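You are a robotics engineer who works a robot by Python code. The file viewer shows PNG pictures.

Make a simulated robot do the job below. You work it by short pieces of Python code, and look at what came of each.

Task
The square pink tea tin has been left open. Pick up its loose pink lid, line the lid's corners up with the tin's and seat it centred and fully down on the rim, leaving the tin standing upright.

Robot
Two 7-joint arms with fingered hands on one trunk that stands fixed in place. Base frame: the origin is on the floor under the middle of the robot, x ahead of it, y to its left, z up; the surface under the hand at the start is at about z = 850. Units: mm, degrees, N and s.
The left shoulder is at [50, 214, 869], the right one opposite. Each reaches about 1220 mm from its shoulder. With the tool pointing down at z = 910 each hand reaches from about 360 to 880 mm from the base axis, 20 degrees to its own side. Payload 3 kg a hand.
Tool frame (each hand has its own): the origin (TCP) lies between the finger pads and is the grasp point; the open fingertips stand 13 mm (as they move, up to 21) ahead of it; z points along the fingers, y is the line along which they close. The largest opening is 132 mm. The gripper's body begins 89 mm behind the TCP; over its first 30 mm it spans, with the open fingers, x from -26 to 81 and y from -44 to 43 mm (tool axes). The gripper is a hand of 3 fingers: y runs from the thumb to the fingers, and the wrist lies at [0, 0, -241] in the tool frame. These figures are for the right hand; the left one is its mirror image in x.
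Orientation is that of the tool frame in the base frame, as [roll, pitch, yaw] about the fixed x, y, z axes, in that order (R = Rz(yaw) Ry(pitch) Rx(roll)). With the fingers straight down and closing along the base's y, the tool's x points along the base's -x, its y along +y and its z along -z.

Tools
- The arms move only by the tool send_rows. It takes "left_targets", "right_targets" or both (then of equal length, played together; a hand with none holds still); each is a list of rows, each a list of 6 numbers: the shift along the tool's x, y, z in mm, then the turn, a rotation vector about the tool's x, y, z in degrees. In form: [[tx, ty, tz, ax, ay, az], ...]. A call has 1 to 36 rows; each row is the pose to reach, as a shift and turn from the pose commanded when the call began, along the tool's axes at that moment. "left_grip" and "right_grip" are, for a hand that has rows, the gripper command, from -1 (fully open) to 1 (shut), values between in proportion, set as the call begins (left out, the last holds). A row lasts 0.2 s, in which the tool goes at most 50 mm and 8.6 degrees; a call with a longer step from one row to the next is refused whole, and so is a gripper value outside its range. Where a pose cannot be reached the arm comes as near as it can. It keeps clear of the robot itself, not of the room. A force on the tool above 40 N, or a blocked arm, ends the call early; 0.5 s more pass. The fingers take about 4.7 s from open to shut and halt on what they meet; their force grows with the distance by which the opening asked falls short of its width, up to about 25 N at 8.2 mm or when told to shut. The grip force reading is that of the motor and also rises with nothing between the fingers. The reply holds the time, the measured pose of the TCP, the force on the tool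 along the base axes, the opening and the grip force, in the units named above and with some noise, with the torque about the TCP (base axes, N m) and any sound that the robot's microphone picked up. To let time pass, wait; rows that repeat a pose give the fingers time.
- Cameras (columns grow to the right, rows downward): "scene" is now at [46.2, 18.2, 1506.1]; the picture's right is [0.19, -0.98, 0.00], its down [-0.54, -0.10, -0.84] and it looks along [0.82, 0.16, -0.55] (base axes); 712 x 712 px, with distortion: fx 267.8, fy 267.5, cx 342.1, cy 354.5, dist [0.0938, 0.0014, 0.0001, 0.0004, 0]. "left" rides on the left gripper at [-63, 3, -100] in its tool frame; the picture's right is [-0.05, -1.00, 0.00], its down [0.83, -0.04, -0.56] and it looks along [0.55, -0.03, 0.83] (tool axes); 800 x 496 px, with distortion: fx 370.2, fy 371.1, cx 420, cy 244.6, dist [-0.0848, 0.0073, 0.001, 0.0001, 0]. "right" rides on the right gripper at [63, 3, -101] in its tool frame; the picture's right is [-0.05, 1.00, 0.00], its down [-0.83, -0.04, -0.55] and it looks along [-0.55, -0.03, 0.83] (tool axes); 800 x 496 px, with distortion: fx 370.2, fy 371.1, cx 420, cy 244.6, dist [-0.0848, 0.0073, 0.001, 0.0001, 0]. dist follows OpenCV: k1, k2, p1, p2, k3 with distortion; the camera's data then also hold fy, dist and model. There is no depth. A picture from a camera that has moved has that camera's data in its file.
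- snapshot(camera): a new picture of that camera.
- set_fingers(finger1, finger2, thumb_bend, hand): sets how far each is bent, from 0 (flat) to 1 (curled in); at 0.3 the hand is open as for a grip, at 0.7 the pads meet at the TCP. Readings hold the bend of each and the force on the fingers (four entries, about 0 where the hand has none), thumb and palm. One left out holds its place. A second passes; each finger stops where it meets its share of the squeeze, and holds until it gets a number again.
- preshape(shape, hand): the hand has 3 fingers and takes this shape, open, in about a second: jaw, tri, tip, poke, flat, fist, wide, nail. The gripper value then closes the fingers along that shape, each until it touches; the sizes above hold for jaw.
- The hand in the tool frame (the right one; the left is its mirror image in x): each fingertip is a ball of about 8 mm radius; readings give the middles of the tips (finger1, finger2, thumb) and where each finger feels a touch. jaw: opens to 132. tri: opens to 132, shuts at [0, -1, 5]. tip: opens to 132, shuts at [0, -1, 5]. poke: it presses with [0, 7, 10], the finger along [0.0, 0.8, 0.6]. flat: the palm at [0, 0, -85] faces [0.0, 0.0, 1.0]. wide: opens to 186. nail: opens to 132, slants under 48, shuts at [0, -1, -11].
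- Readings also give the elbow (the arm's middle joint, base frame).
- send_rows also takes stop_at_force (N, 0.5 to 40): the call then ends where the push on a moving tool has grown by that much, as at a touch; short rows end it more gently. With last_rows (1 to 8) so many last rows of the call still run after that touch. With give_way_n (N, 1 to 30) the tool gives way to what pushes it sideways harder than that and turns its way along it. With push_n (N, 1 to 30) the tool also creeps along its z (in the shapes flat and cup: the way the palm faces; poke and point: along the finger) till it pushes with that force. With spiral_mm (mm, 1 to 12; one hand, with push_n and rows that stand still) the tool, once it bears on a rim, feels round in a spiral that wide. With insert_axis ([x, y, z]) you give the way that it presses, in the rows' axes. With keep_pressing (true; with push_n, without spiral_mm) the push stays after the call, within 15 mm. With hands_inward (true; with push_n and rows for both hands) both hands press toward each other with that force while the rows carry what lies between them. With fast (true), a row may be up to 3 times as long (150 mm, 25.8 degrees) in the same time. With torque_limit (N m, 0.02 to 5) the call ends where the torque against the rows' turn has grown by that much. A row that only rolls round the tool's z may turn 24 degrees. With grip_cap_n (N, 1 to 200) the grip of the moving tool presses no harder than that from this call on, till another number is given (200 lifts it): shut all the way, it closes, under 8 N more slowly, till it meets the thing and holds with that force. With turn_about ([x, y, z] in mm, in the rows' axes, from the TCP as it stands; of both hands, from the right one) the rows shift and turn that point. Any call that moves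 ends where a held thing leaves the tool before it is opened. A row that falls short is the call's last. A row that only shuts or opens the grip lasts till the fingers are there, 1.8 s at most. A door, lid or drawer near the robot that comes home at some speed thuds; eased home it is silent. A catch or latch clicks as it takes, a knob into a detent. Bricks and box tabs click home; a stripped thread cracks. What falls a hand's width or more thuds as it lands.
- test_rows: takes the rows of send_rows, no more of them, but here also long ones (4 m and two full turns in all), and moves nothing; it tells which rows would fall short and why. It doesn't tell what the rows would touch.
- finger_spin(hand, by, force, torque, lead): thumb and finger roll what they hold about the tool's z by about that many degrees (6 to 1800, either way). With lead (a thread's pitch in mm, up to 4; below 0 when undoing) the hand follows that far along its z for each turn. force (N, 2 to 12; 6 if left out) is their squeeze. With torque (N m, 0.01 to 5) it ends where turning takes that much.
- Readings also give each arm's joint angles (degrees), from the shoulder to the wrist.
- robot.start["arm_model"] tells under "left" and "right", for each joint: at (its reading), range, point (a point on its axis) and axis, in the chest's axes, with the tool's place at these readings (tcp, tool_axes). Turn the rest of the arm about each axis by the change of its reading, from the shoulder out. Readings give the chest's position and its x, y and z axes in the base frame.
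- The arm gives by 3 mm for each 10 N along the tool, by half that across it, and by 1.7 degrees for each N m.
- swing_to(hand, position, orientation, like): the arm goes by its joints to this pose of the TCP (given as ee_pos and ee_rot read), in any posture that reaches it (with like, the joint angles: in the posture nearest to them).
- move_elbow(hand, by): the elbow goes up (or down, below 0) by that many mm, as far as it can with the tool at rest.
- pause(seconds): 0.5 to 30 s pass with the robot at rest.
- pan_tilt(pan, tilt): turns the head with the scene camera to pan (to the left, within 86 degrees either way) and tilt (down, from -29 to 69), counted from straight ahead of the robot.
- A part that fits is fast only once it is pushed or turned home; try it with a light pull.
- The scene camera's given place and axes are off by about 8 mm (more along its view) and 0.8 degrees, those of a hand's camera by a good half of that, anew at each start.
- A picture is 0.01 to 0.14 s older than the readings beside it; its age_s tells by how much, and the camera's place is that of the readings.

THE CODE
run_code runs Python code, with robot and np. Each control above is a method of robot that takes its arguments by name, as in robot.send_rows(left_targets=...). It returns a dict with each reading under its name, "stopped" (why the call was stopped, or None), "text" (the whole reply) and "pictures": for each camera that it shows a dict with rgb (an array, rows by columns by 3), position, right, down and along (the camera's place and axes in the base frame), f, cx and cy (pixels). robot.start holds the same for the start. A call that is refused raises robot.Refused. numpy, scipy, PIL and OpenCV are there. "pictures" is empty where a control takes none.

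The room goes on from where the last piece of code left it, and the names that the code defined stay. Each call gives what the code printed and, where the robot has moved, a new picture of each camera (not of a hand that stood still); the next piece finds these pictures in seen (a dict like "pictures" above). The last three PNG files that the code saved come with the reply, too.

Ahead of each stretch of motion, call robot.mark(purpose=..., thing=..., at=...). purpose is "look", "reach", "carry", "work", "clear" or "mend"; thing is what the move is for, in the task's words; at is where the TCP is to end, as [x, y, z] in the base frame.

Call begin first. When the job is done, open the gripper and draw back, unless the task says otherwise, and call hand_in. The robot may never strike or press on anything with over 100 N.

Request:
begin()

```text
The code runs in /workdir/runs/start0.
t: 0.0
left_ee_pos: [523.3, 108.8, 1111.9]
left_ee_rot: [179.9, 0.0, 173.4]
left_force: [0.0, -0.1, -0.3]
left_moment: [-0.06, 0.04, 0.0]
left_width: 132.1
left_grasp_force: 0.1
left_shape: jaw
left_bend: [0.3, 0.3, 0.3]
left_finger forces: [0.1, 0.0, 0.0, 0.0, 0.0, 0.0]
left_fingertips: [[-11.9, 73.9, 5.4], [12.3, 74.4, 5.3], [-0.3, -75.7, 4.2]]
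left_joint angles: [-8.9, 4.3, -2.7, 19.5, 5.3, 29.7, 93.3]
left_elbow: [284.1, 149.7, 1460.4]
right_ee_pos: [602.5, -371.0, 1087.6]
right_ee_rot: [-180.0, 0.1, 173.2]
right_force: [-0.7, -0.5, -0.2]
right_moment: [0.0, 0.0, -0.01]
right_width: 132.1
right_grasp_force: 0.0
right_shape: jaw
right_bend: [0.3, 0.3, 0.3]
right_finger forces: [0.0, 0.0, 0.0, 0.0, 0.1, 0.0]
right_fingertips: [[12.7, 74.3, 4.5], [-12.5, 74.0, 4.4], [-0.7, -74.5, 3.5]]
right_joint angles: [12.0, 9.2, 2.5, 14.8, -4.4, 31.0, -97.8]
right_elbow: [365.2, -307.5, 1421.3]
chest position: [0.4, 1.1, 953.8]
chest axes: [[1.0, 0.0, 0.0], [0.0, 1.0, 0.0], [0.0, 0.0, 1.0]]
head pan, tilt: [10.7, 33.0]
at 0 s; pictures: scene, right, left
```

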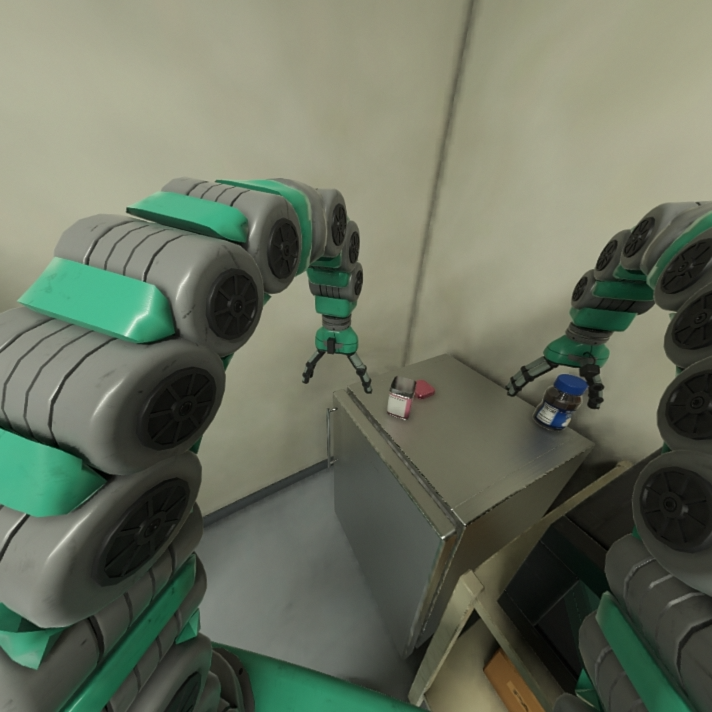

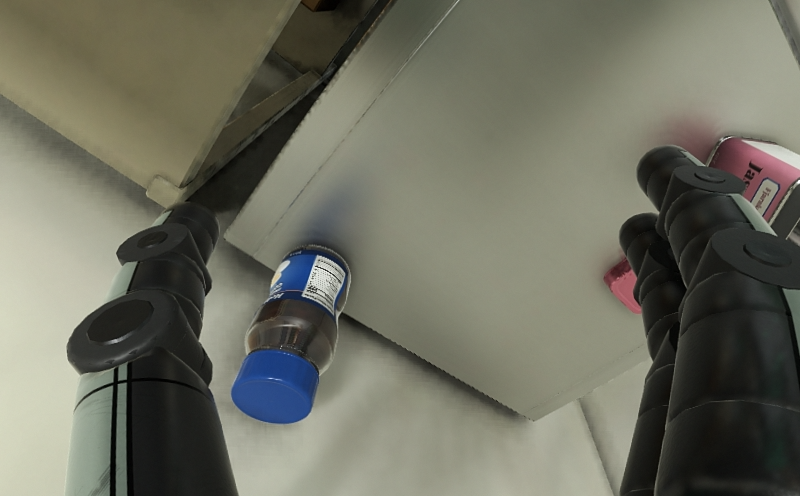

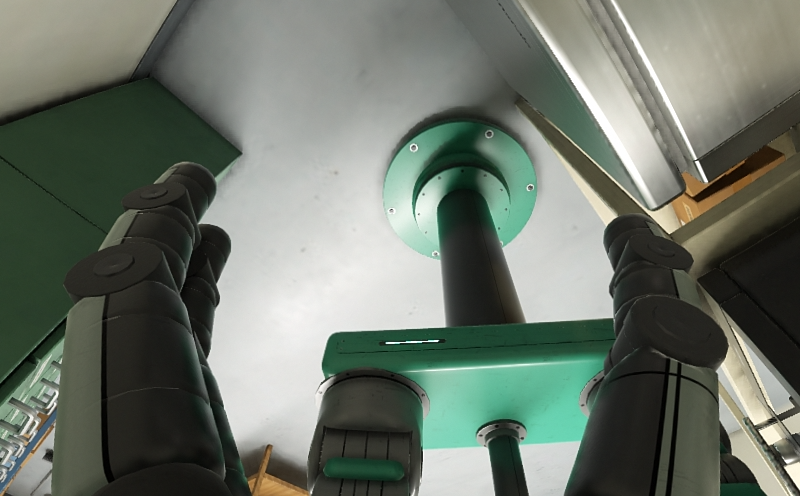

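```python
import cv2, numpy as np
from PIL import Image
S=robot.start
print(S.keys())
for k,p in S['pictures'].items():
    print(k,{a:b for a,b in p.items() if a!='rgb'})
print(S['arm_model'])
def crop(p,x0,y0,x1,y1,s,name):
    im=p['rgb'][y0:y1,x0:x1]
    im=cv2.resize(im,None,fx=s,fy=s,interpolation=cv2.INTER_CUBIC)
    Image.fromarray(im).save(name)
crop(S['pictures']['scene'],370,360,450,430,12,'a.png')
crop(S['pictures']['right'],580,100,800,340,4,'b.png')
```

```text
dict_keys(['stopped', 'text', 't', 'left_ee_pos', 'left_ee_rot', 'left_force', 'left_moment', 'left_width', 'left_grasp_force', 'left_shape', 'left_bend', 'left_finger forces', 'left_fingertips', 'left_joint angles', 'left_elbow', 'right_ee_pos', 'right_ee_rot', 'right_force', 'right_moment', 'right_width', 'right_grasp_force', 'right_shape', 'right_bend', 'right_finger forces', 'right_fingertips', 'right_joint angles', 'right_elbow', 'chest position', 'chest axes', 'head pan, tilt', 'pictures', 'arm_model'])
scene {'position': array([  46.2,   18.2, 1506.1]), 'right': array([ 0.1858, -0.9826,  0.    ]), 'down': array([-0.5358, -0.1013, -0.8383]), 'along': array([ 0.8237,  0.1558, -0.5453]), 'f': 267.8, 'cx': 342.1, 'cy': 354.5, 'fy': 267.5, 'dist': array([0.0938, 0.0014, 0.0001, 0.0004, 0.    ]), 'model': 'radial', 'age_s': 0.03}
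right {'position': array([ 540.6, -357.7, 1187.6]), 'right': array([1.690e-01, 9.856e-01, 7.000e-04]), 'down': array([ 0.8187, -0.1407,  0.5568]), 'along': array([ 0.5489, -0.0935, -0.8307]), 'f': 370.2, 'cx': 420.0, 'cy': 244.6, 'fy': 371.1, 'dist': array([-0.0848,  0.0073,  0.001 ,  0.0001,  0.    ]), 'model': 'radial', 'age_s': 0.042}
left {'position': array([ 583.6,  103. , 1212.5]), 'right': array([-0.0648, -0.9979, -0.0012]), 'down': array([-0.8297,  0.0533,  0.5557]), 'along': array([-0.5545,  0.0371, -0.8314]), 'f': 370.2, 'cx': 420.0, 'cy': 244.6, 'fy': 371.1, 'dist': array([-0.0848,  0.0073,  0.001 ,  0.0001,  0.    ]), 'model': 'radial', 'age_s': 0.028}
{'left': {'at': [-8.87, 4.28, -2.73, 19.48, 5.32, 29.73, 93.29], 'range': [[-141.0, 141.0], [-24.0, 37.0], [-36.0, 36.0], [-17.0, 37.0], [-164.0, 164.0], [-39.0, 39.0], [-172.0, 172.0]], 'point': [[50.0, 213.7, -85.0], [66.7, 211.1, 150.5], [99.5, 202.4, 298.1], [282.0, 150.2, 506.0], [356.6, 137.0, 504.9], [522.3, 107.8, 399.7], [522.3, 107.8, 339.7]], 'axis': [[0.0, 0.0, 1.0], [0.4627, 2.9641, 0.0], [-1.9266, 0.3007, 0.4448], [0.6977, 3.9212, 0.371], [-0.9847, 0.1738, 0.0144], [0.5216, 2.9543, 0.0003], [0.0004, -0.0002, 1.0]], 'slides': [False, False, False, False, False, False, False], 'tcp': [522.2, 107.9, 158.3], 'tool_axes': [[-0.9931, 0.117, 0.0004], [0.117, 0.9931, 0.0001], [-0.0004, 0.0002, -1.0]]}, 'right': {'at': [12.05, 9.17, 2.45, 14.83, -4.36, 31.01, -97.82], 'range': [[-141.0, 141.0], [-24.0, 37.0], [-36.0, 36.0], [-17.0, 37.0], [-164.0, 164.0], [-39.0, 39.0], [-172.0, 172.0]], 'point': [[50.0, -213.8, -85.0], [85.1, -221.2, 146.7], [152.9, -239.0, 281.0], [364.5, -307.7, 467.8], [437.7, -326.7, 471.9], [603.6, -369.8, 375.0], [603.6, -369.8, 315.0]], 'axis': [[0.0, 0.0, -1.0], [0.6262, 2.9339, 0.0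], [1.7348, -0.3702, -0.9238], [0.9864, 3.8646, 0.3034], [0.9665, -0.2509, 0.0537], [0.7538, 2.9038, -0.0001], [0.001, -0.0003, -1.0]], 'slides': [False, False, False, False, False, False, False], 'tcp': [603.8, -369.8, 133.7], 'tool_axes': [[-0.9931, 0.1171, -0.001], [0.1171, 0.9931, -0.0002], [0.001, -0.0003, -1.0]]}}
at 0 s; pictures: a.png, b.png
```

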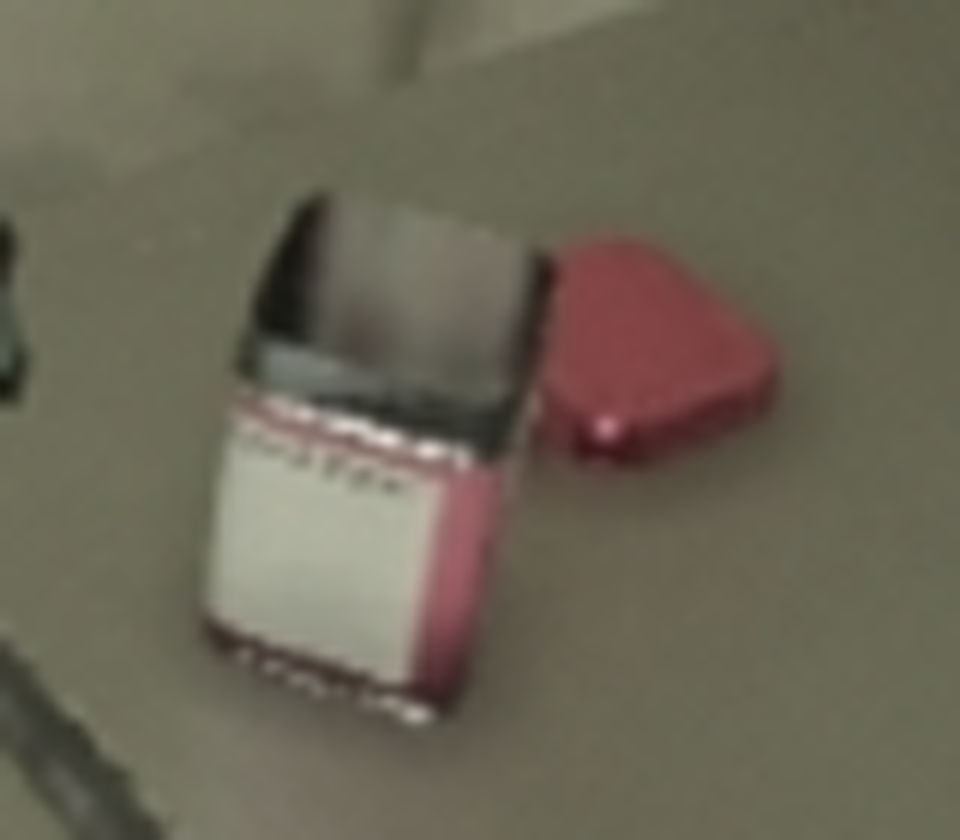

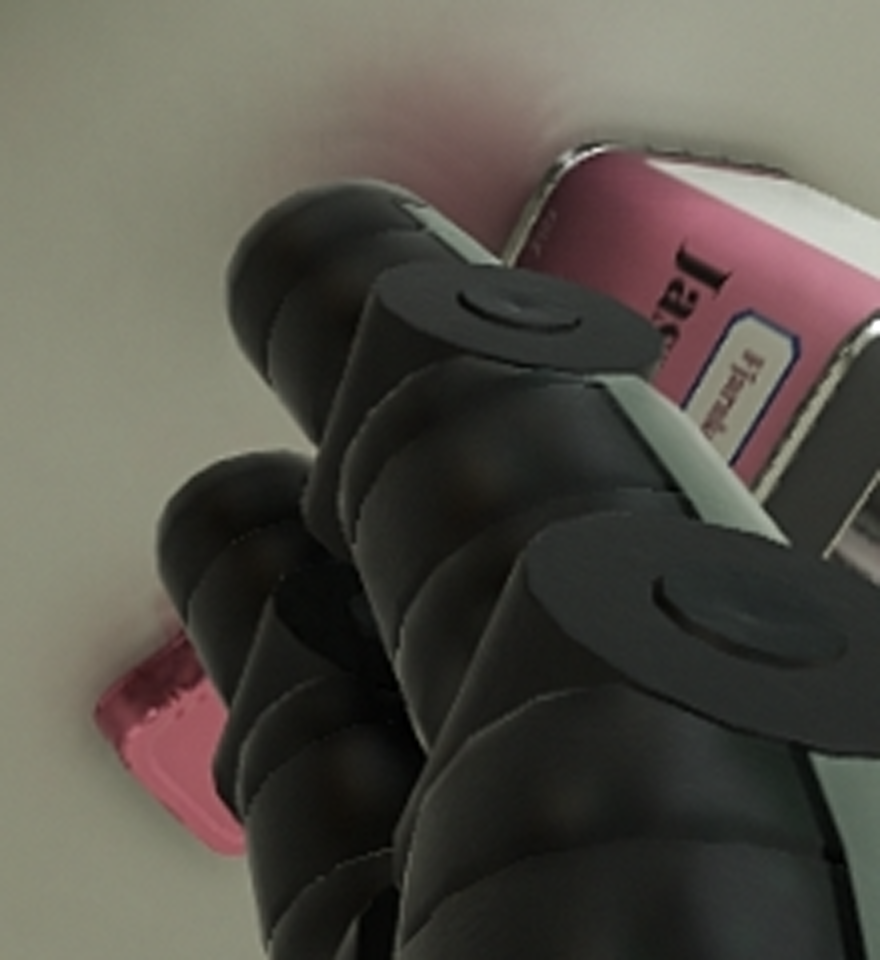

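```python
from scipy.spatial.transform import Rotation as Rot
def K(p): return np.array([[p['f'],0,p['cx']],[0,p['fy'],p['cy']],[0,0,1.]])
def Rc(p):
    R=np.array([p['right'],p['down'],p['along']]).T
    u,s,vt=np.linalg.svd(R); return u@vt
def ray(p,uv):
    n=cv2.undistortPointsIter(np.array([[uv]],float),K(p),np.array(p['dist'],float),None,None,(3,100,1e-9))[0,0]
    d=Rc(p)@np.array([n[0],n[1],1]); return d/np.linalg.norm(d)
def onz(p,uv,z):
    d=ray(p,uv); o=np.array(p['position']); return o+d*(z-o[2])/d[2]
def proj(p,P):
    P=np.atleast_2d(np.array(P,float))
    Q=(P-p['position'])@Rc(p)
    return cv2.projectPoints(Q,np.zeros(3),np.zeros(3),K(p),np.array(p['dist'],float))[0][:,0]
def tri(obs):
    A=np.zeros((3,3));b=np.zeros(3)
    for p,uv in obs:
        d=ray(p,uv);M=np.eye(3)-np.outer(d,d);A+=M;b+=M@p['position']
    X=np.linalg.solve(A,b)
    return X,[np.round(proj(p,X)[0]-uv,1) for p,uv in obs]
np.set_printoptions(precision=1,suppress=True)
sc=S['pictures']['scene'];r0=S['pictures']['right']
print(tri([(sc,(596,444)),(r0,(224,236))]))
print(tri([(sc,(449,353)),(r0,(533,421))]))
c=lambda x,y:(370+x/12-.5,360+y/12-.5)
print('tin bottom corner',tri([(sc,c(445,720)),(r0,(580+585/4,100+145/4))]))
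print('lid corner',tri([(sc,c(775,390)),(r0,(580+95/4,100+715/4))]))
for n,xy,z in [('tin bl',(205,640),850),('tin br',(450,725),850),('lid n',(605,430),865),('lid r',(780,355),865),('lid far',(625,230),865)]:
    print(n,onz(sc,c(*xy),z))
for z in (920,930,940,950):
    print(z,[onz(sc,c(*xy),z) for xy in [(245,335),(510,410),(555,255),(315,190)]])
```

```text
(array([ 714.2, -592.3,  853.6]), [array([5.8, 0.4]), array([10.6, -1.3])])
(array([1159.8, -266.5,  839.6]), [array([ 0.1, -0.5]), array([-0.1, -1.4])])
tin bottom corner (array([693.9, -73.5, 846.6]), [array([0.4, 1.2]), array([2.4, 3.2])])
lid corner (array([ 868.5, -176.7,  833.2]), [array([0.2, 0.8]), array([1.1, 2.1])])
tin bl [712.7  -7.3 850. ]
tin br [694.1 -73.2 850. ]
lid n [ 805.8 -117.4  865. ]
lid r [ 850.7 -170.4  865. ]
lid far [ 904.4 -128.8  865. ]
920 [array([761.7, -10.1, 920. ]), array([743.9, -81.3, 920. ]), array([814.9, -96. , 920. ]), array([832.9, -27.9, 920. ])]
930 [array([749.5,  -9.6, 930. ]), array([732. , -79.6, 930. ]), array([801.8, -94. , 930. ]), array([819.5, -27.1, 930. ])]
940 [array([737.3,  -9.1, 940. ]), array([720.1, -77.9, 940. ]), array([788.7, -92.1, 940. ]), array([806.1, -26.4, 940. ])]
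950 [array([725.1,  -8.6, 950. ]), array([708.2, -76.2, 950. ]), array([775.6, -90.1, 950. ]), array([792.7, -25.6, 950. ])]
at 0 s; pictures: none, as the robot has not moved
```

```python
def Rd(delta,tilt=None):
    R=Rot.from_euler('xyz',[180,0,180+delta],degrees=True)
    return R if tilt is None else Rot.from_rotvec(tilt,degrees=True)*R
def pose(r,h='right'): return np.array(r[h+'_ee_pos'],float),Rot.from_euler('xyz',r[h+'_ee_rot'],degrees=True)
def row(P0,P1):
    return list(map(float,np.r_[P0[1].inv().apply(np.array(P1[0],float)-P0[0]),(P0[1].inv()*P1[1]).as_rotvec(degrees=True)]))
cmd=pose(S)
for d in (40,-50):
    pts=[((640,-160,1080),Rd(d/4)),((855,-123,960),Rd(d)),((855,-123,862),Rd(d)),((855,-123,1000),Rd(d)),((735,-49,1000),Rd(-13)),((735,-49,955),Rd(-13))]
    print(d,robot.test_rows(right_targets=[row(cmd,p) for p in pts])['text'])
ims=[robot.snapshot(camera='scene') for i in range(8)]
print([ (r['right_ee_pos'],r['right_ee_rot']) for r in ims if 'right_ee_pos' in r])
print(ims[0]['text'])
avg=dict(ims[0]['pictures']['scene']);avg['rgb']=np.mean([r['pictures']['scene']['rgb'] for r in ims],0).astype(np.uint8)
sc0=avg
crop(avg,320,330,620,540,4,'a.png')
```

```text
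40 right hand would fall short: row 2, 3, 4, 5 (row 2: joint 6 at its end (1 is at the shoulder); short by 63.0 mm and 8.0 degrees; another posture of the arm reaches the last pose)
right fingertips at the last pose, as now bent (base frame): [[741.0, 27.0, 950.0], [764.0, 22.0, 950.0], [719.0, -121.0, 951.0]]
-50 right hand would fall short: row 2, 3, 4, 5 (row 2: joint 6 at its end (1 is at the shoulder); short by 63.0 mm and 10.0 degrees; another posture of the arm reaches the last pose)
right fingertips at the last pose, as now bent (base frame): [[741.0, 27.0, 950.0], [764.0, 22.0, 950.0], [719.0, -121.0, 951.0]]
[]
taken
at 0 s; pictures: scene, a.png
```

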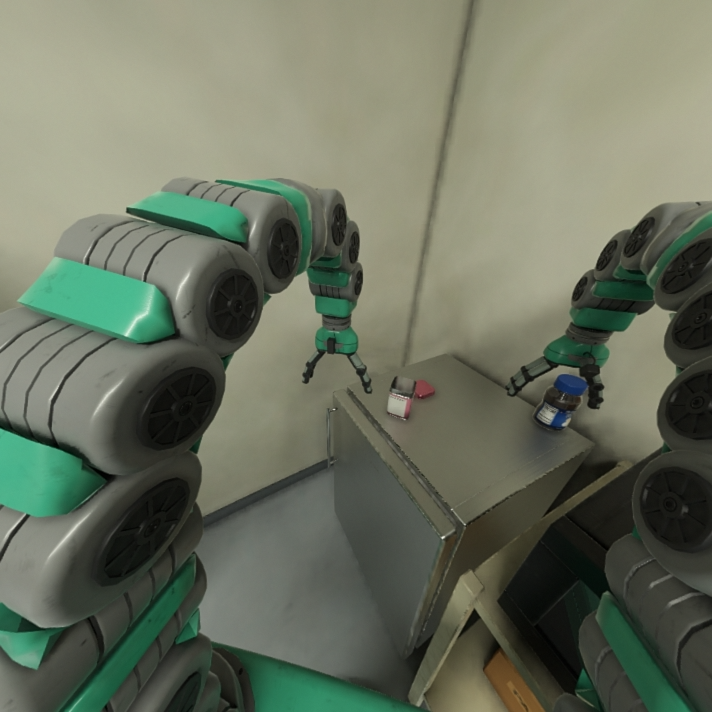

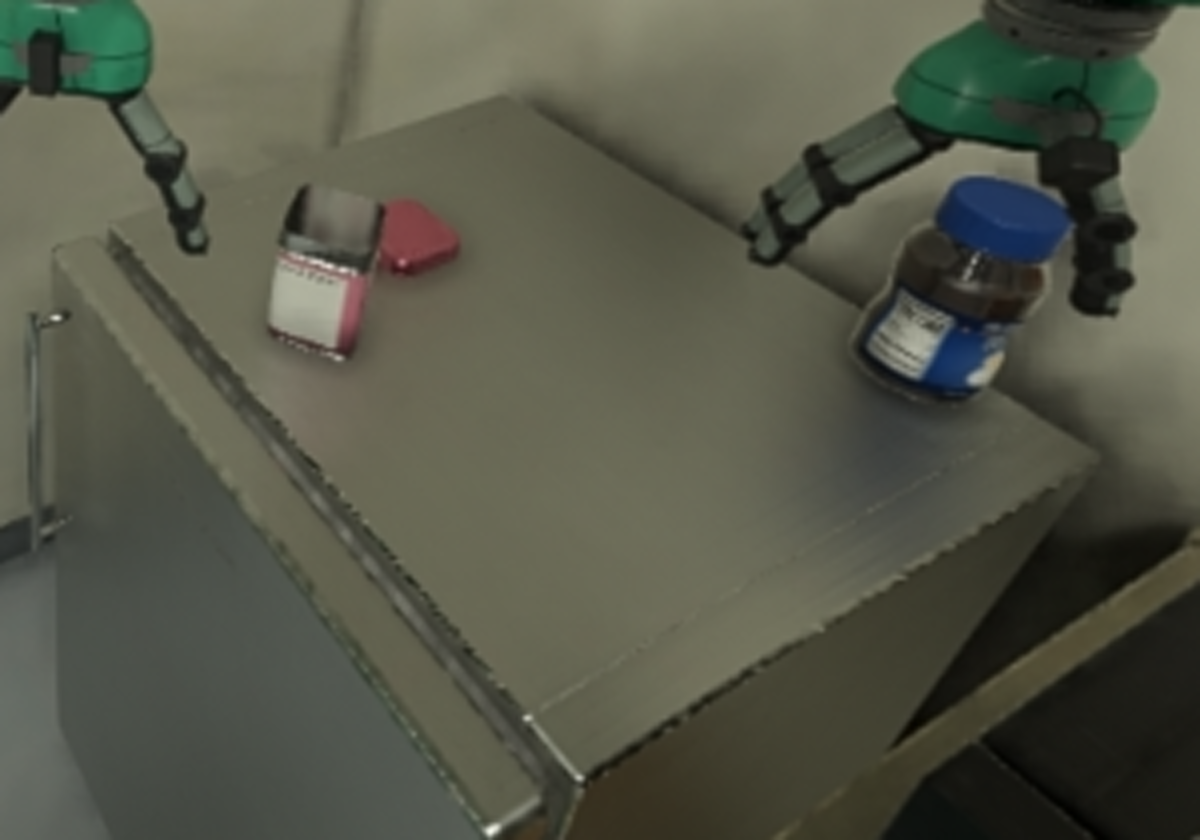

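```python
from scipy.optimize import least_squares
AM=S['arm_model'];chest=np.array([0,0,953.8])
def fk(q,h='right'):
    m=AM[h];p=np.array(m['tcp']);R=Rot.from_matrix(np.array(m['tool_axes']).T)
    for i in range(6,-1,-1):
        r=Rot.from_rotvec(np.array(m['axis'][i])*(q[i]-m['at'][i]),degrees=True)
        o=np.array(m['point'][i]);p=o+r.apply(p-o);R=r*R
    return p+chest,R
def ik(P,h='right',q0=None):
    m=AM[h];lo,hi=np.array(m['range']).T
    q0=np.array(m['at']) if q0 is None else np.clip(q0,lo+.01,hi-.01)
    def f(q):
        p,R=fk(q,h);return np.r_[p-P[0],5*(R*P[1].inv()).as_rotvec(degrees=True),0.01*(q-q0)]
    s=least_squares(f,q0,bounds=(lo,hi));return s.x,np.linalg.norm(s.fun[:6])
for P in [((855,-123,862),Rd(40)),((855,-123,900),Rd(40)),((855,-123,960),Rd(40)),((735,-49,1000),Rd(-13)),((735,-49,955),Rd(-13))]:
    print(P[0],ik(P))
def T(*pts):
    t=robot.test_rows(right_targets=[row(cmd,p) for p in pts])['text'];return t.split('\n')[0]
for pos in [(855,-123,862),(855,-123,880),(855,-123,900),(800,-150,920),(735,-49,970),(735,-49,985),(735,-49,1000)]:
  for tl in (0,5,10):
    print(pos,tl,T((pos,Rd(40 if pos[0]>750 else -13,[0,-tl,0]))))
```

```text
(855, -123, 862) (array([  -7.4,   25.1,    0.5,   -2.2,   -0.2,   35.4, -123.6]), np.float64(58.119705162631114))
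(855, -123, 900) (array([  -7.4,   24.1,    0.4,   -2.2,   -0.3,   36.4, -123.6]), np.float64(58.89348133233833))
(855, -123, 960) (array([  -7.4,   22.6,    0.4,   -2.2,   -0.4,   37.7, -123.6]), np.float64(63.11845688997908))
(735, -49, 1000) (array([-10.4,  18.1,  -2.2,   3.8,   2.7,  36.8, -62.1]), np.float64(0.0010955914355271232))
(735, -49, 955) (array([ -9.7,  18.6,  -2.8,   5.2,   3.2,  34.4, -61.9]), np.float64(0.0010083170839242698))
(855, -123, 862) 0 right hand would fall short: row 1 (row 1: joint 6 at its end (1 is at the shoulder); short by 24.0 mm and 3.0 degrees; no clear posture reaches the last pose from here; it does with the tool turned by [-11.0, -10.0, 0.0] degrees about the base axes)
(855, -123, 862) 5 every row is in reach
(855, -123, 862) 10 every row is in reach
(855, -123, 880) 0 right hand would fall short: row 1 (row 1: joint 6 at its end (1 is at the shoulder); short by 31.0 mm and 3.0 degrees; no clear posture reaches the last pose from here; it does with the tool turned by [-11.0, -10.0, 0.0] degrees about the base axes)
(855, -123, 880) 5 every row is in reach
(855, -123, 880) 10 every row is in reach
(855, -123, 900) 0 right hand would fall short: row 1 (row 1: joint 6 at its end (1 is at the shoulder); short by 39.0 mm and 4.0 degrees; no clear posture reaches the last pose from here; it does with the tool turned by [-11.0, -10.0, 0.0] degrees about the base axes)
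(855, -123, 900) 5 every row is in reach
(855, -123, 900) 10 every row is in reach
(800, -150, 920) 0 every row is in reach
(800, -150, 920) 5 every row is in reach
(800, -150, 920) 10 every row is in reach
(735, -49, 970) 0 every row is in reach
(735, -49, 970) 5 every row is in reach
(735, -49, 970) 10 every row is in reach
(735, -49, 985) 0 every row is in reach
(735, -49, 985) 5 every row is in reach
(735, -49, 985) 10 every row is in reach
(735, -49, 1000) 0 every row is in reach
(735, -49, 1000) 5 every row is in reach
(735, -49, 1000) 10 every row is in reach
at 0 s; pictures: scene
```

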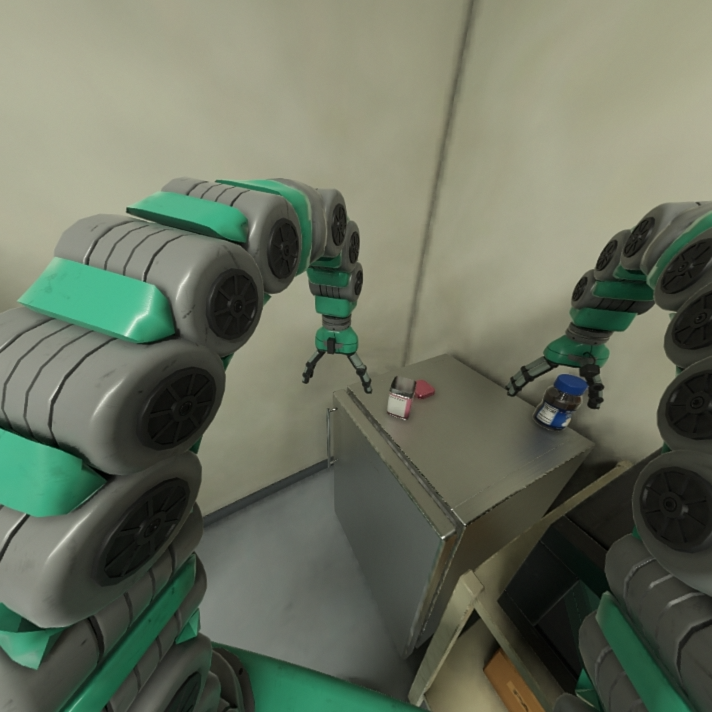

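```python
from scipy.spatial.transform import Slerp
from scipy.interpolate import CubicSpline
P0=pose(S)
camR=P0[1].inv().as_matrix()@Rc(r0);camT=P0[1].inv().apply(r0['position']-P0[0])
def vcam(P):
    p=dict(r0);R=P[1].as_matrix()@camR
    p.update(position=np.array(P[0])+P[1].apply(camT),right=R[:,0],down=R[:,1],along=R[:,2]);return p
def path(wps,n,ease=True):
    P=[cmd]+list(wps);pts=np.array([p[0] for p in P],float)
    d=np.r_[0,np.cumsum([max(np.linalg.norm(pts[i+1]-pts[i]),1e-3+np.degrees((P[i][1].inv()*P[i+1][1]).magnitude())) for i in range(len(P)-1)])];d/=d[-1]
    cs=CubicSpline(d,pts,bc_type='natural');sl=Slerp(d,Rot.concatenate([p[1] for p in P]))
    t=np.arange(1,n+1)/n
    if ease:t=0.3*t+0.7*(3*t**2-2*t**3)
    t=np.clip(t,0,1)
    return [(cs(s),sl(s)) for s in t]
log=[]
def run(ps,**kw):
    global cmd
    r=robot.send_rows(right_targets=[row(cmd,p) for p in ps],**kw)
    cmd=(np.array(ps[-1][0],float),ps[-1][1]) if not r['stopped'] else pose(r)
    log.append(r)
    print('stopped:',r['stopped']);print('\n'.join(l for l in r['text'].split('\n') if not l.startswith(('left','chest','head'))))
    return r
W1=((665,-175,1050),Rd(18))
print(proj(vcam(W1),[(735,-49,958),(735,-49,850),(855,-123,860)]))
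print(T(W1))
robot.mark(purpose='reach',thing='pink lid',at=[665,-175,1050])
r=run(path([W1],8))
```

```text
[[566.6 287.3]
 [528.5 211.4]
 [418.1 297.6]]
every row is in reach
stopped: None
t: 2.1
right_ee_pos: [666.1, -175.9, 1050.8]
right_ee_rot: [179.9, -0.3, -161.9]
right_force: [0.0, -0.4, -0.3]
right_moment: [0.0, 0.01, 0.04]
right_width: 132.1
right_grasp_force: 0.2
right_shape: jaw
right_bend: [0.3, 0.3, 0.3]
right_finger forces: [0.0, 0.0, 0.0, 0.0, 0.1, 0.0]
right_fingertips: [[12.7, 74.3, 4.5], [-12.5, 74.0, 4.4], [-0.7, -74.5, 3.5]]
right_joint angles: [-1.7, 11.7, -1.2, 13.3, 2.0, 30.7, -105.0]
right_elbow: [422.6, -189.2, 1390.3]
right joints allow a turn about the tool's z of: [280.0, -70.0]
at 2 s; pictures: scene, right
```

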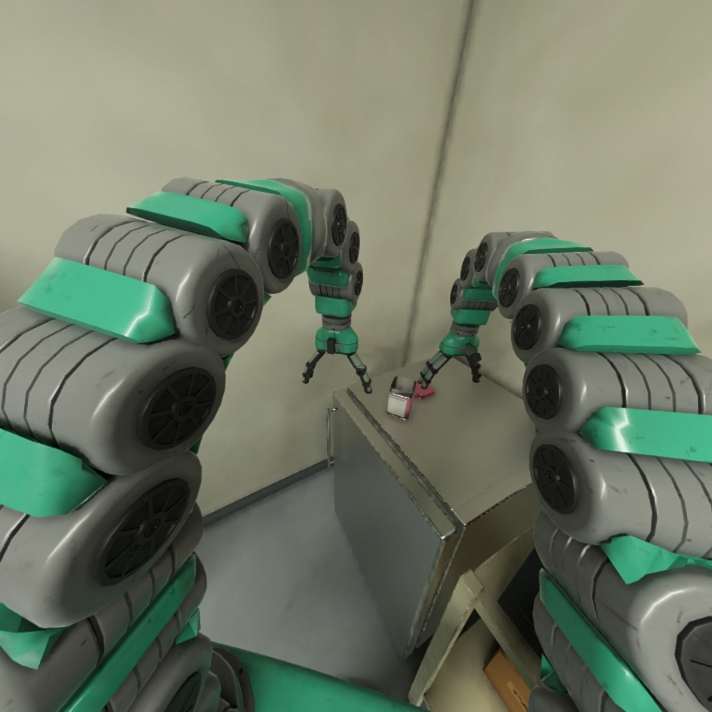

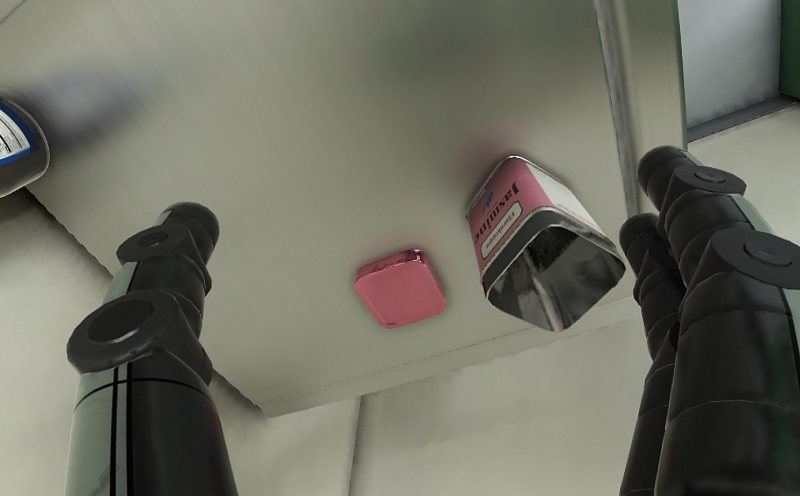

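```python
def snap(cam='right',n=6):
    ps=[robot.snapshot(camera=cam)['pictures'][cam] for i in range(n)]
    p=dict(ps[0]);p['rgb']=np.round(np.mean([q['rgb'] for q in ps],0)).astype(np.uint8)
    for k in('position','right','down','along'):p[k]=np.mean([q[k] for q in ps],0)
    print('pos sd',np.std([q['position'] for q in ps],0))
    return p
r1=snap();print(r1['position'],seen['right']['position'])
crop(r1,450,140,650,345,6,'a.png');crop(r1,340,235,460,340,9,'b.png')
```

```text
pos sd [0. 0. 0.]
[ 605.5 -191.9 1151.1] [ 605.5 -191.9 1151.1]
at 2 s; pictures: a.png, b.png
```

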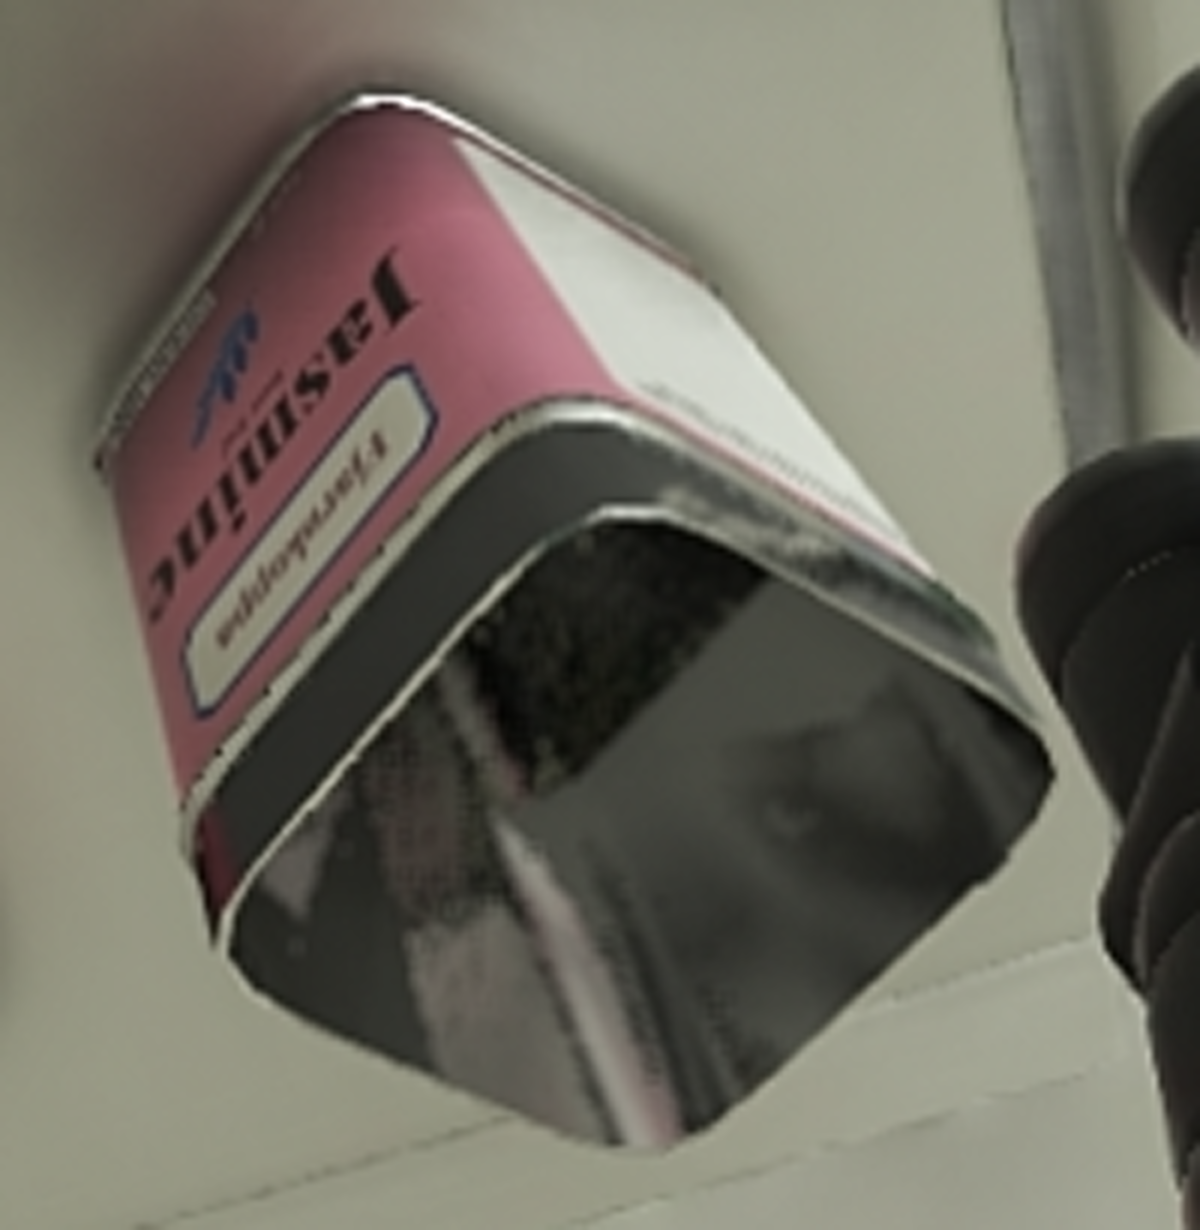

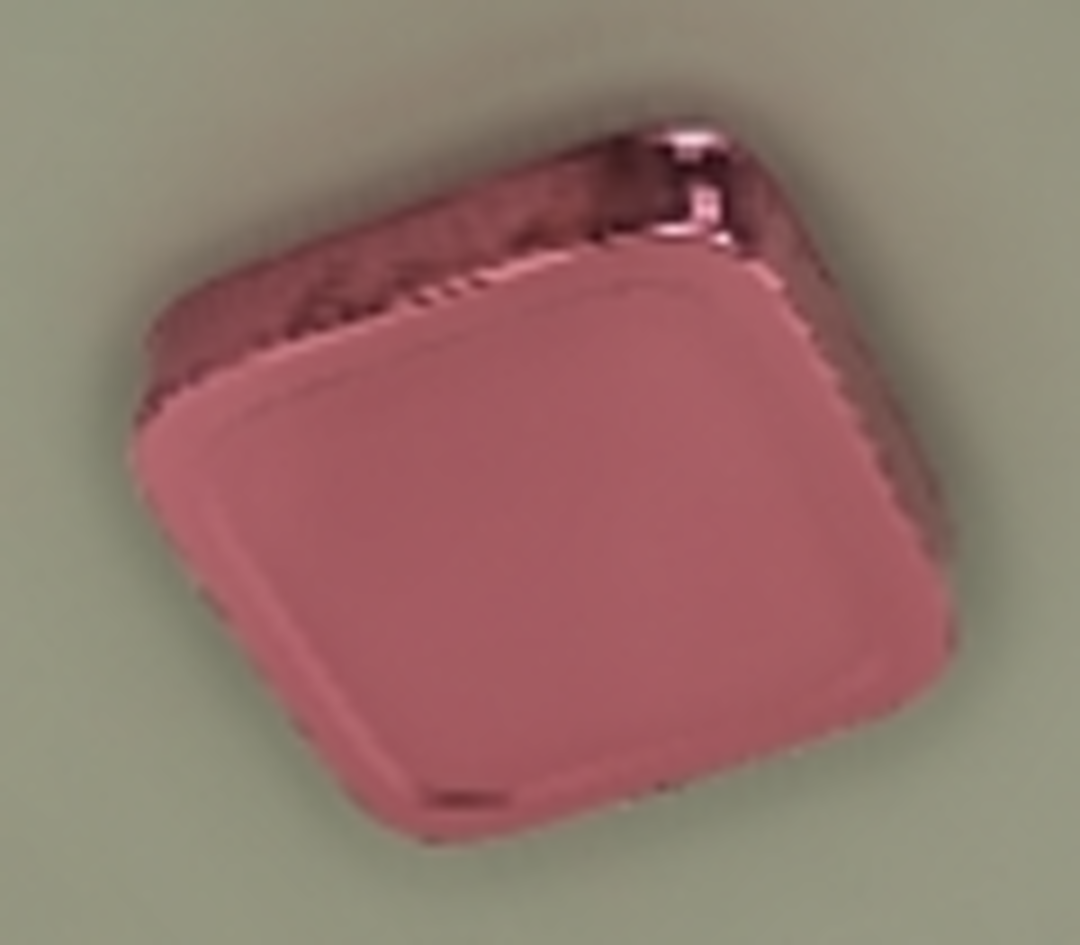

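```python
def px(pts,x0,y0,s): return (np.array(pts,float)+.5)/s-.5+[x0,y0]
def sdf(xy,cx,cy,yaw,w,rr,w2=None):
    a=np.radians(yaw);d=np.atleast_2d(xy)[:,:2]-[cx,cy]
    q=np.abs(np.c_[d@[np.cos(a),np.sin(a)],d@[-np.sin(a),np.cos(a)]])-[w/2-rr,(w2 or w)/2-rr]
    return np.linalg.norm(np.maximum(q,0),axis=1)+np.minimum(q.max(1),0)-rr
def ring(cx,cy,yaw,w,rr,z,n=8):
    pts=[]
    for k in range(4):
        R=Rot.from_euler('z',yaw+90*k,degrees=True);h=w/2-rr
        L=[(w/2,y,0) for y in np.linspace(-h,h,2*n,endpoint=False)]+[(h+rr*np.cos(t),h+rr*np.sin(t),0) for t in np.linspace(0,np.pi/2,n,endpoint=False)]
        pts+=list(R.apply(L))
    return np.array(pts)+[cx,cy,z]
def fitz(p,uv,z,x0):
    P=np.array([onz(p,u,z) for u in uv]);s=least_squares(lambda x:sdf(P,*x),x0);return s.x,round(float(np.sqrt(np.mean(s.fun**2))),2)
rim1=px([(310,803),(380,727),(450,645),(520,568),(570,528),(630,510),(700,527),(780,570),(870,622),(960,678),(1030,730),(1054,775),(1020,840),(940,915),(850,1000),(770,1080),(715,1130),(650,1152),(570,1138),(450,1088),(350,1043),(260,997),(222,950),(240,890)],450,140,6)
bead1=px([(260,725),(340,630),(420,535),(500,445),(570,410),(640,420),(740,468),(850,535),(200,800)],450,140,6)
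foot1=px([(130,385),(200,285),(280,175),(330,120),(380,100),(440,115),(520,163),(600,213),(680,265)],450,140,6)
lidtop1=px([(260,355),(380,315),(520,268),(640,237),(720,250),(780,290),(840,400),(900,515),(945,600),(950,650),(900,710),(780,750),(660,788),(540,825),(440,843),(360,805),(280,700),(200,585),(135,470),(170,400)],340,235,9)
lidbot1=px([(180,295),(300,243),(450,190),(600,140),(690,122),(750,150),(830,280),(900,420)],340,235,9)
for z in (945,950,955,960): print('rim',z,fitz(r1,rim1,z,[735,-49,-13,70,10]),fitz(r1,rim1,z,[735,-49,-13,70,10,70]))
for z in (850,852): print('foot',z,fitz(r1,foot1,z,[735,-49,-13,70,10]))
for z in (862,866,870): print('lid',z,fitz(r1,lidtop1,z,[850,-140,40,70,10]))
def over(p,rings,box,s,name):
    x0,y0,x1,y1=box
    im=cv2.resize(p['rgb'][y0:y1,x0:x1],None,fx=s,fy=s,interpolation=cv2.INTER_CUBIC).copy()
    for i,R in enumerate(rings):
        uv=(proj(p,R)-[x0,y0]+.5)*s-.5
        for u in uv:
            if np.all(np.abs(u)<1e4): cv2.circle(im,(int(round(u[0])),int(round(u[1]))),2,[(0,255,0),(255,255,0),(0,255,255),(80,80,255)][i%4],-1)
    Image.fromarray(im).save(name)
def bp(p,uv,z): return np.array([onz(p,u,z) for u in uv])
def f(x):
    cx,cy,yaw,w,rr,zt,zb=x
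    return np.r_[sdf(bp(r1,rim1,zt),cx,cy,yaw,w,rr),sdf(bp(r1,bead1,zb),cx,cy,yaw,w+2,rr+1),sdf(bp(r1,foot1,852),cx,cy,yaw,w+2,rr+1)]
s=least_squares(f,[735,-49,-13,70,10,955,940]);print(s.x,np.std(s.fun));tn=s.x
def f(x):
    cx,cy,yaw,w,rr,zt=x
    return np.r_[sdf(bp(r1,lidtop1,zt),cx,cy,yaw,w,rr),sdf(bp(r1,lidbot1,850),cx,cy,yaw,w+1,rr+.5)]
s=least_squares(f,[850,-140,40,70,10,865]);print(s.x,np.std(s.fun));ld=s.x
RS=[ring(*tn[:6]),ring(*tn[:5],850),ring(*ld),ring(*ld[:5],850)]
over(sc0,RS,(370,360,450,430),12,'a.png');over(r0,RS,(580,100,800,340),4,'b.png')
```

```text
rim 945 (array([744.6, -52. , -14.4,  80.4,  14.2]), 0.39) (array([744.6, -52. , -14.4,  80.6,  14.2,  80.2]), 0.38)
rim 950 (array([741.2, -55.4, -14.4,  78.4,  13.8]), 0.38) (array([741.2, -55.4, -14.4,  78.7,  13.9,  78.2]), 0.37)
rim 955 (array([737.8, -58.8, -14.4,  76.5,  13.5]), 0.37) (array([737.9, -58.8, -14.4,  76.7,  13.5,  76.3]), 0.36)
rim 960 (array([734.5, -62.2, -14.4,  74.5,  13.1]), 0.36) (array([734.5, -62.2, -14.4,  74.8,  13.2,  74.4]), 0.35)
foot 850 (array([730. , -66.1, -14.5,  71.3,  14.2]), 0.1)
foot 852 (array([733.7, -64.4,  30.8, 202.4, 250.1]), 0.41)
lid 862 (array([ 857.8, -144. ,   38.5,   78.1,   16. ]), 0.33)
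lid 866 (array([ 854.3, -144.6,   38.5,   77. ,   15.8]), 0.33)
lid 870 (array([ 850.8, -145.3,   38.5,   75.9,   15.6]), 0.32)
[731.4 -65.1 -14.7  72.8  12.8 964.4 946.2] 0.4863813063941136
[ 851.6 -145.1   38.3   75.9   14.7  869.1] 0.35397419471153024
at 2 s; pictures: a.png, b.png
```

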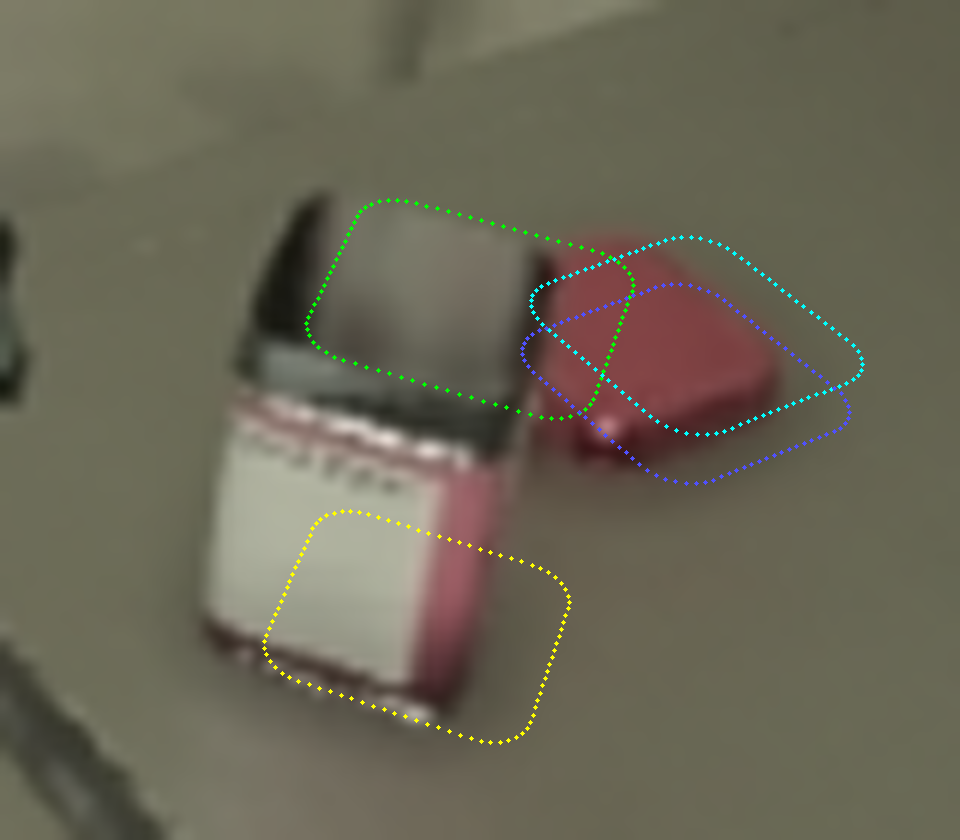

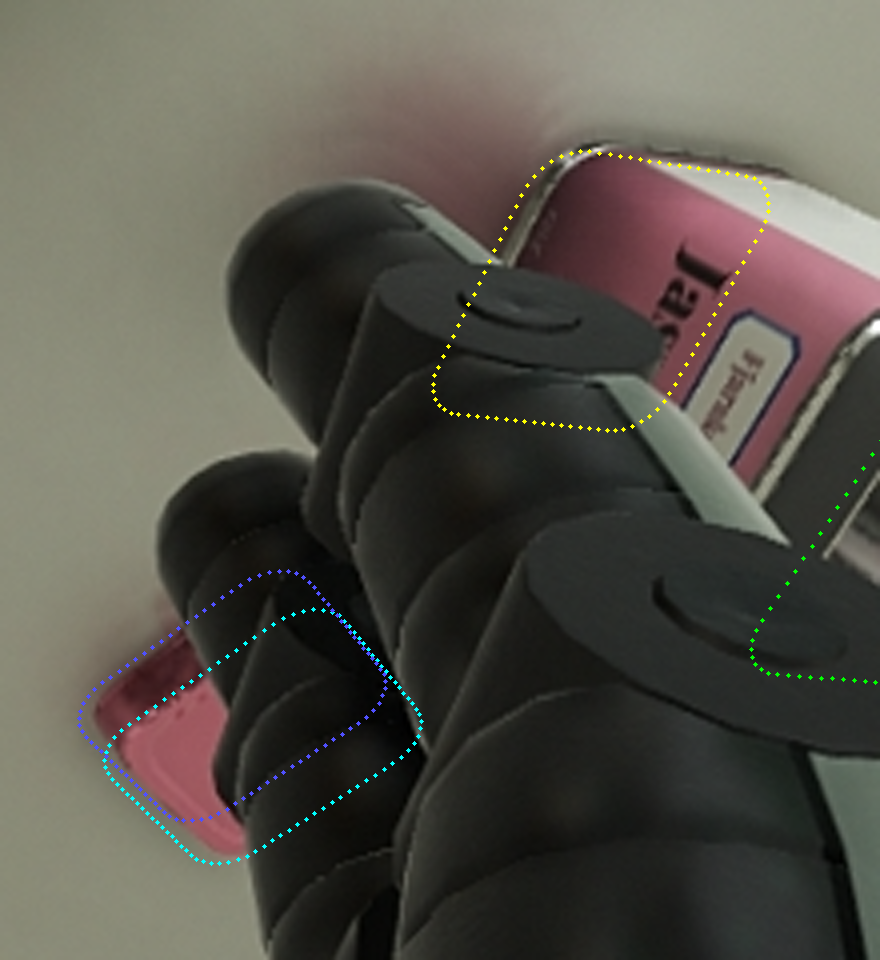

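```python
def Rt(delta,t): # lean t degrees about the closing axis, tips away from the camera
    a=np.radians(delta);return Rd(delta,-t*np.array([-np.sin(a),np.cos(a),0]))
for pos in [(852,-145,873),(856,-145,873),(850,-147,895),(830,-160,935),(815,-160,960),(790,-140,1000)]:
    for t in (4,5,6,7):
        print(pos,t,T((pos,Rt(38.4,t)))[:130])
for z in (975,1000,1010,1020):
    print(z,T(((731,-65,z),Rt(-14.5,6))))
crop(r1,100,180,260,330,6,'a.png');crop(r1,600,130,760,290,6,'b.png')
```

```text
(852, -145, 873) 4 every row is in reach
(852, -145, 873) 5 every row is in reach
(852, -145, 873) 6 every row is in reach
(852, -145, 873) 7 every row is in reach
(856, -145, 873) 4 every row is in reach
(856, -145, 873) 5 every row is in reach
(856, -145, 873) 6 every row is in reach
(856, -145, 873) 7 every row is in reach
(850, -147, 895) 4 every row is in reach
(850, -147, 895) 5 every row is in reach
(850, -147, 895) 6 every row is in reach
(850, -147, 895) 7 every row is in reach
(830, -160, 935) 4 every row is in reach
(830, -160, 935) 5 every row is in reach
(830, -160, 935) 6 every row is in reach
(830, -160, 935) 7 every row is in reach
(815, -160, 960) 4 every row is in reach
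(815, -160, 960) 5 every row is in reach
(815, -160, 960) 6 every row is in reach
(815, -160, 960) 7 every row is in reach
(790, -140, 1000) 4 every row is in reach
(790, -140, 1000) 5 every row is in reach
(790, -140, 1000) 6 every row is in reach
(790, -140, 1000) 7 every row is in reach
975 every row is in reach
1000 every row is in reach
1010 every row is in reach
1020 every row is in reach
at 2 s; pictures: scene, a.png, b.png
```

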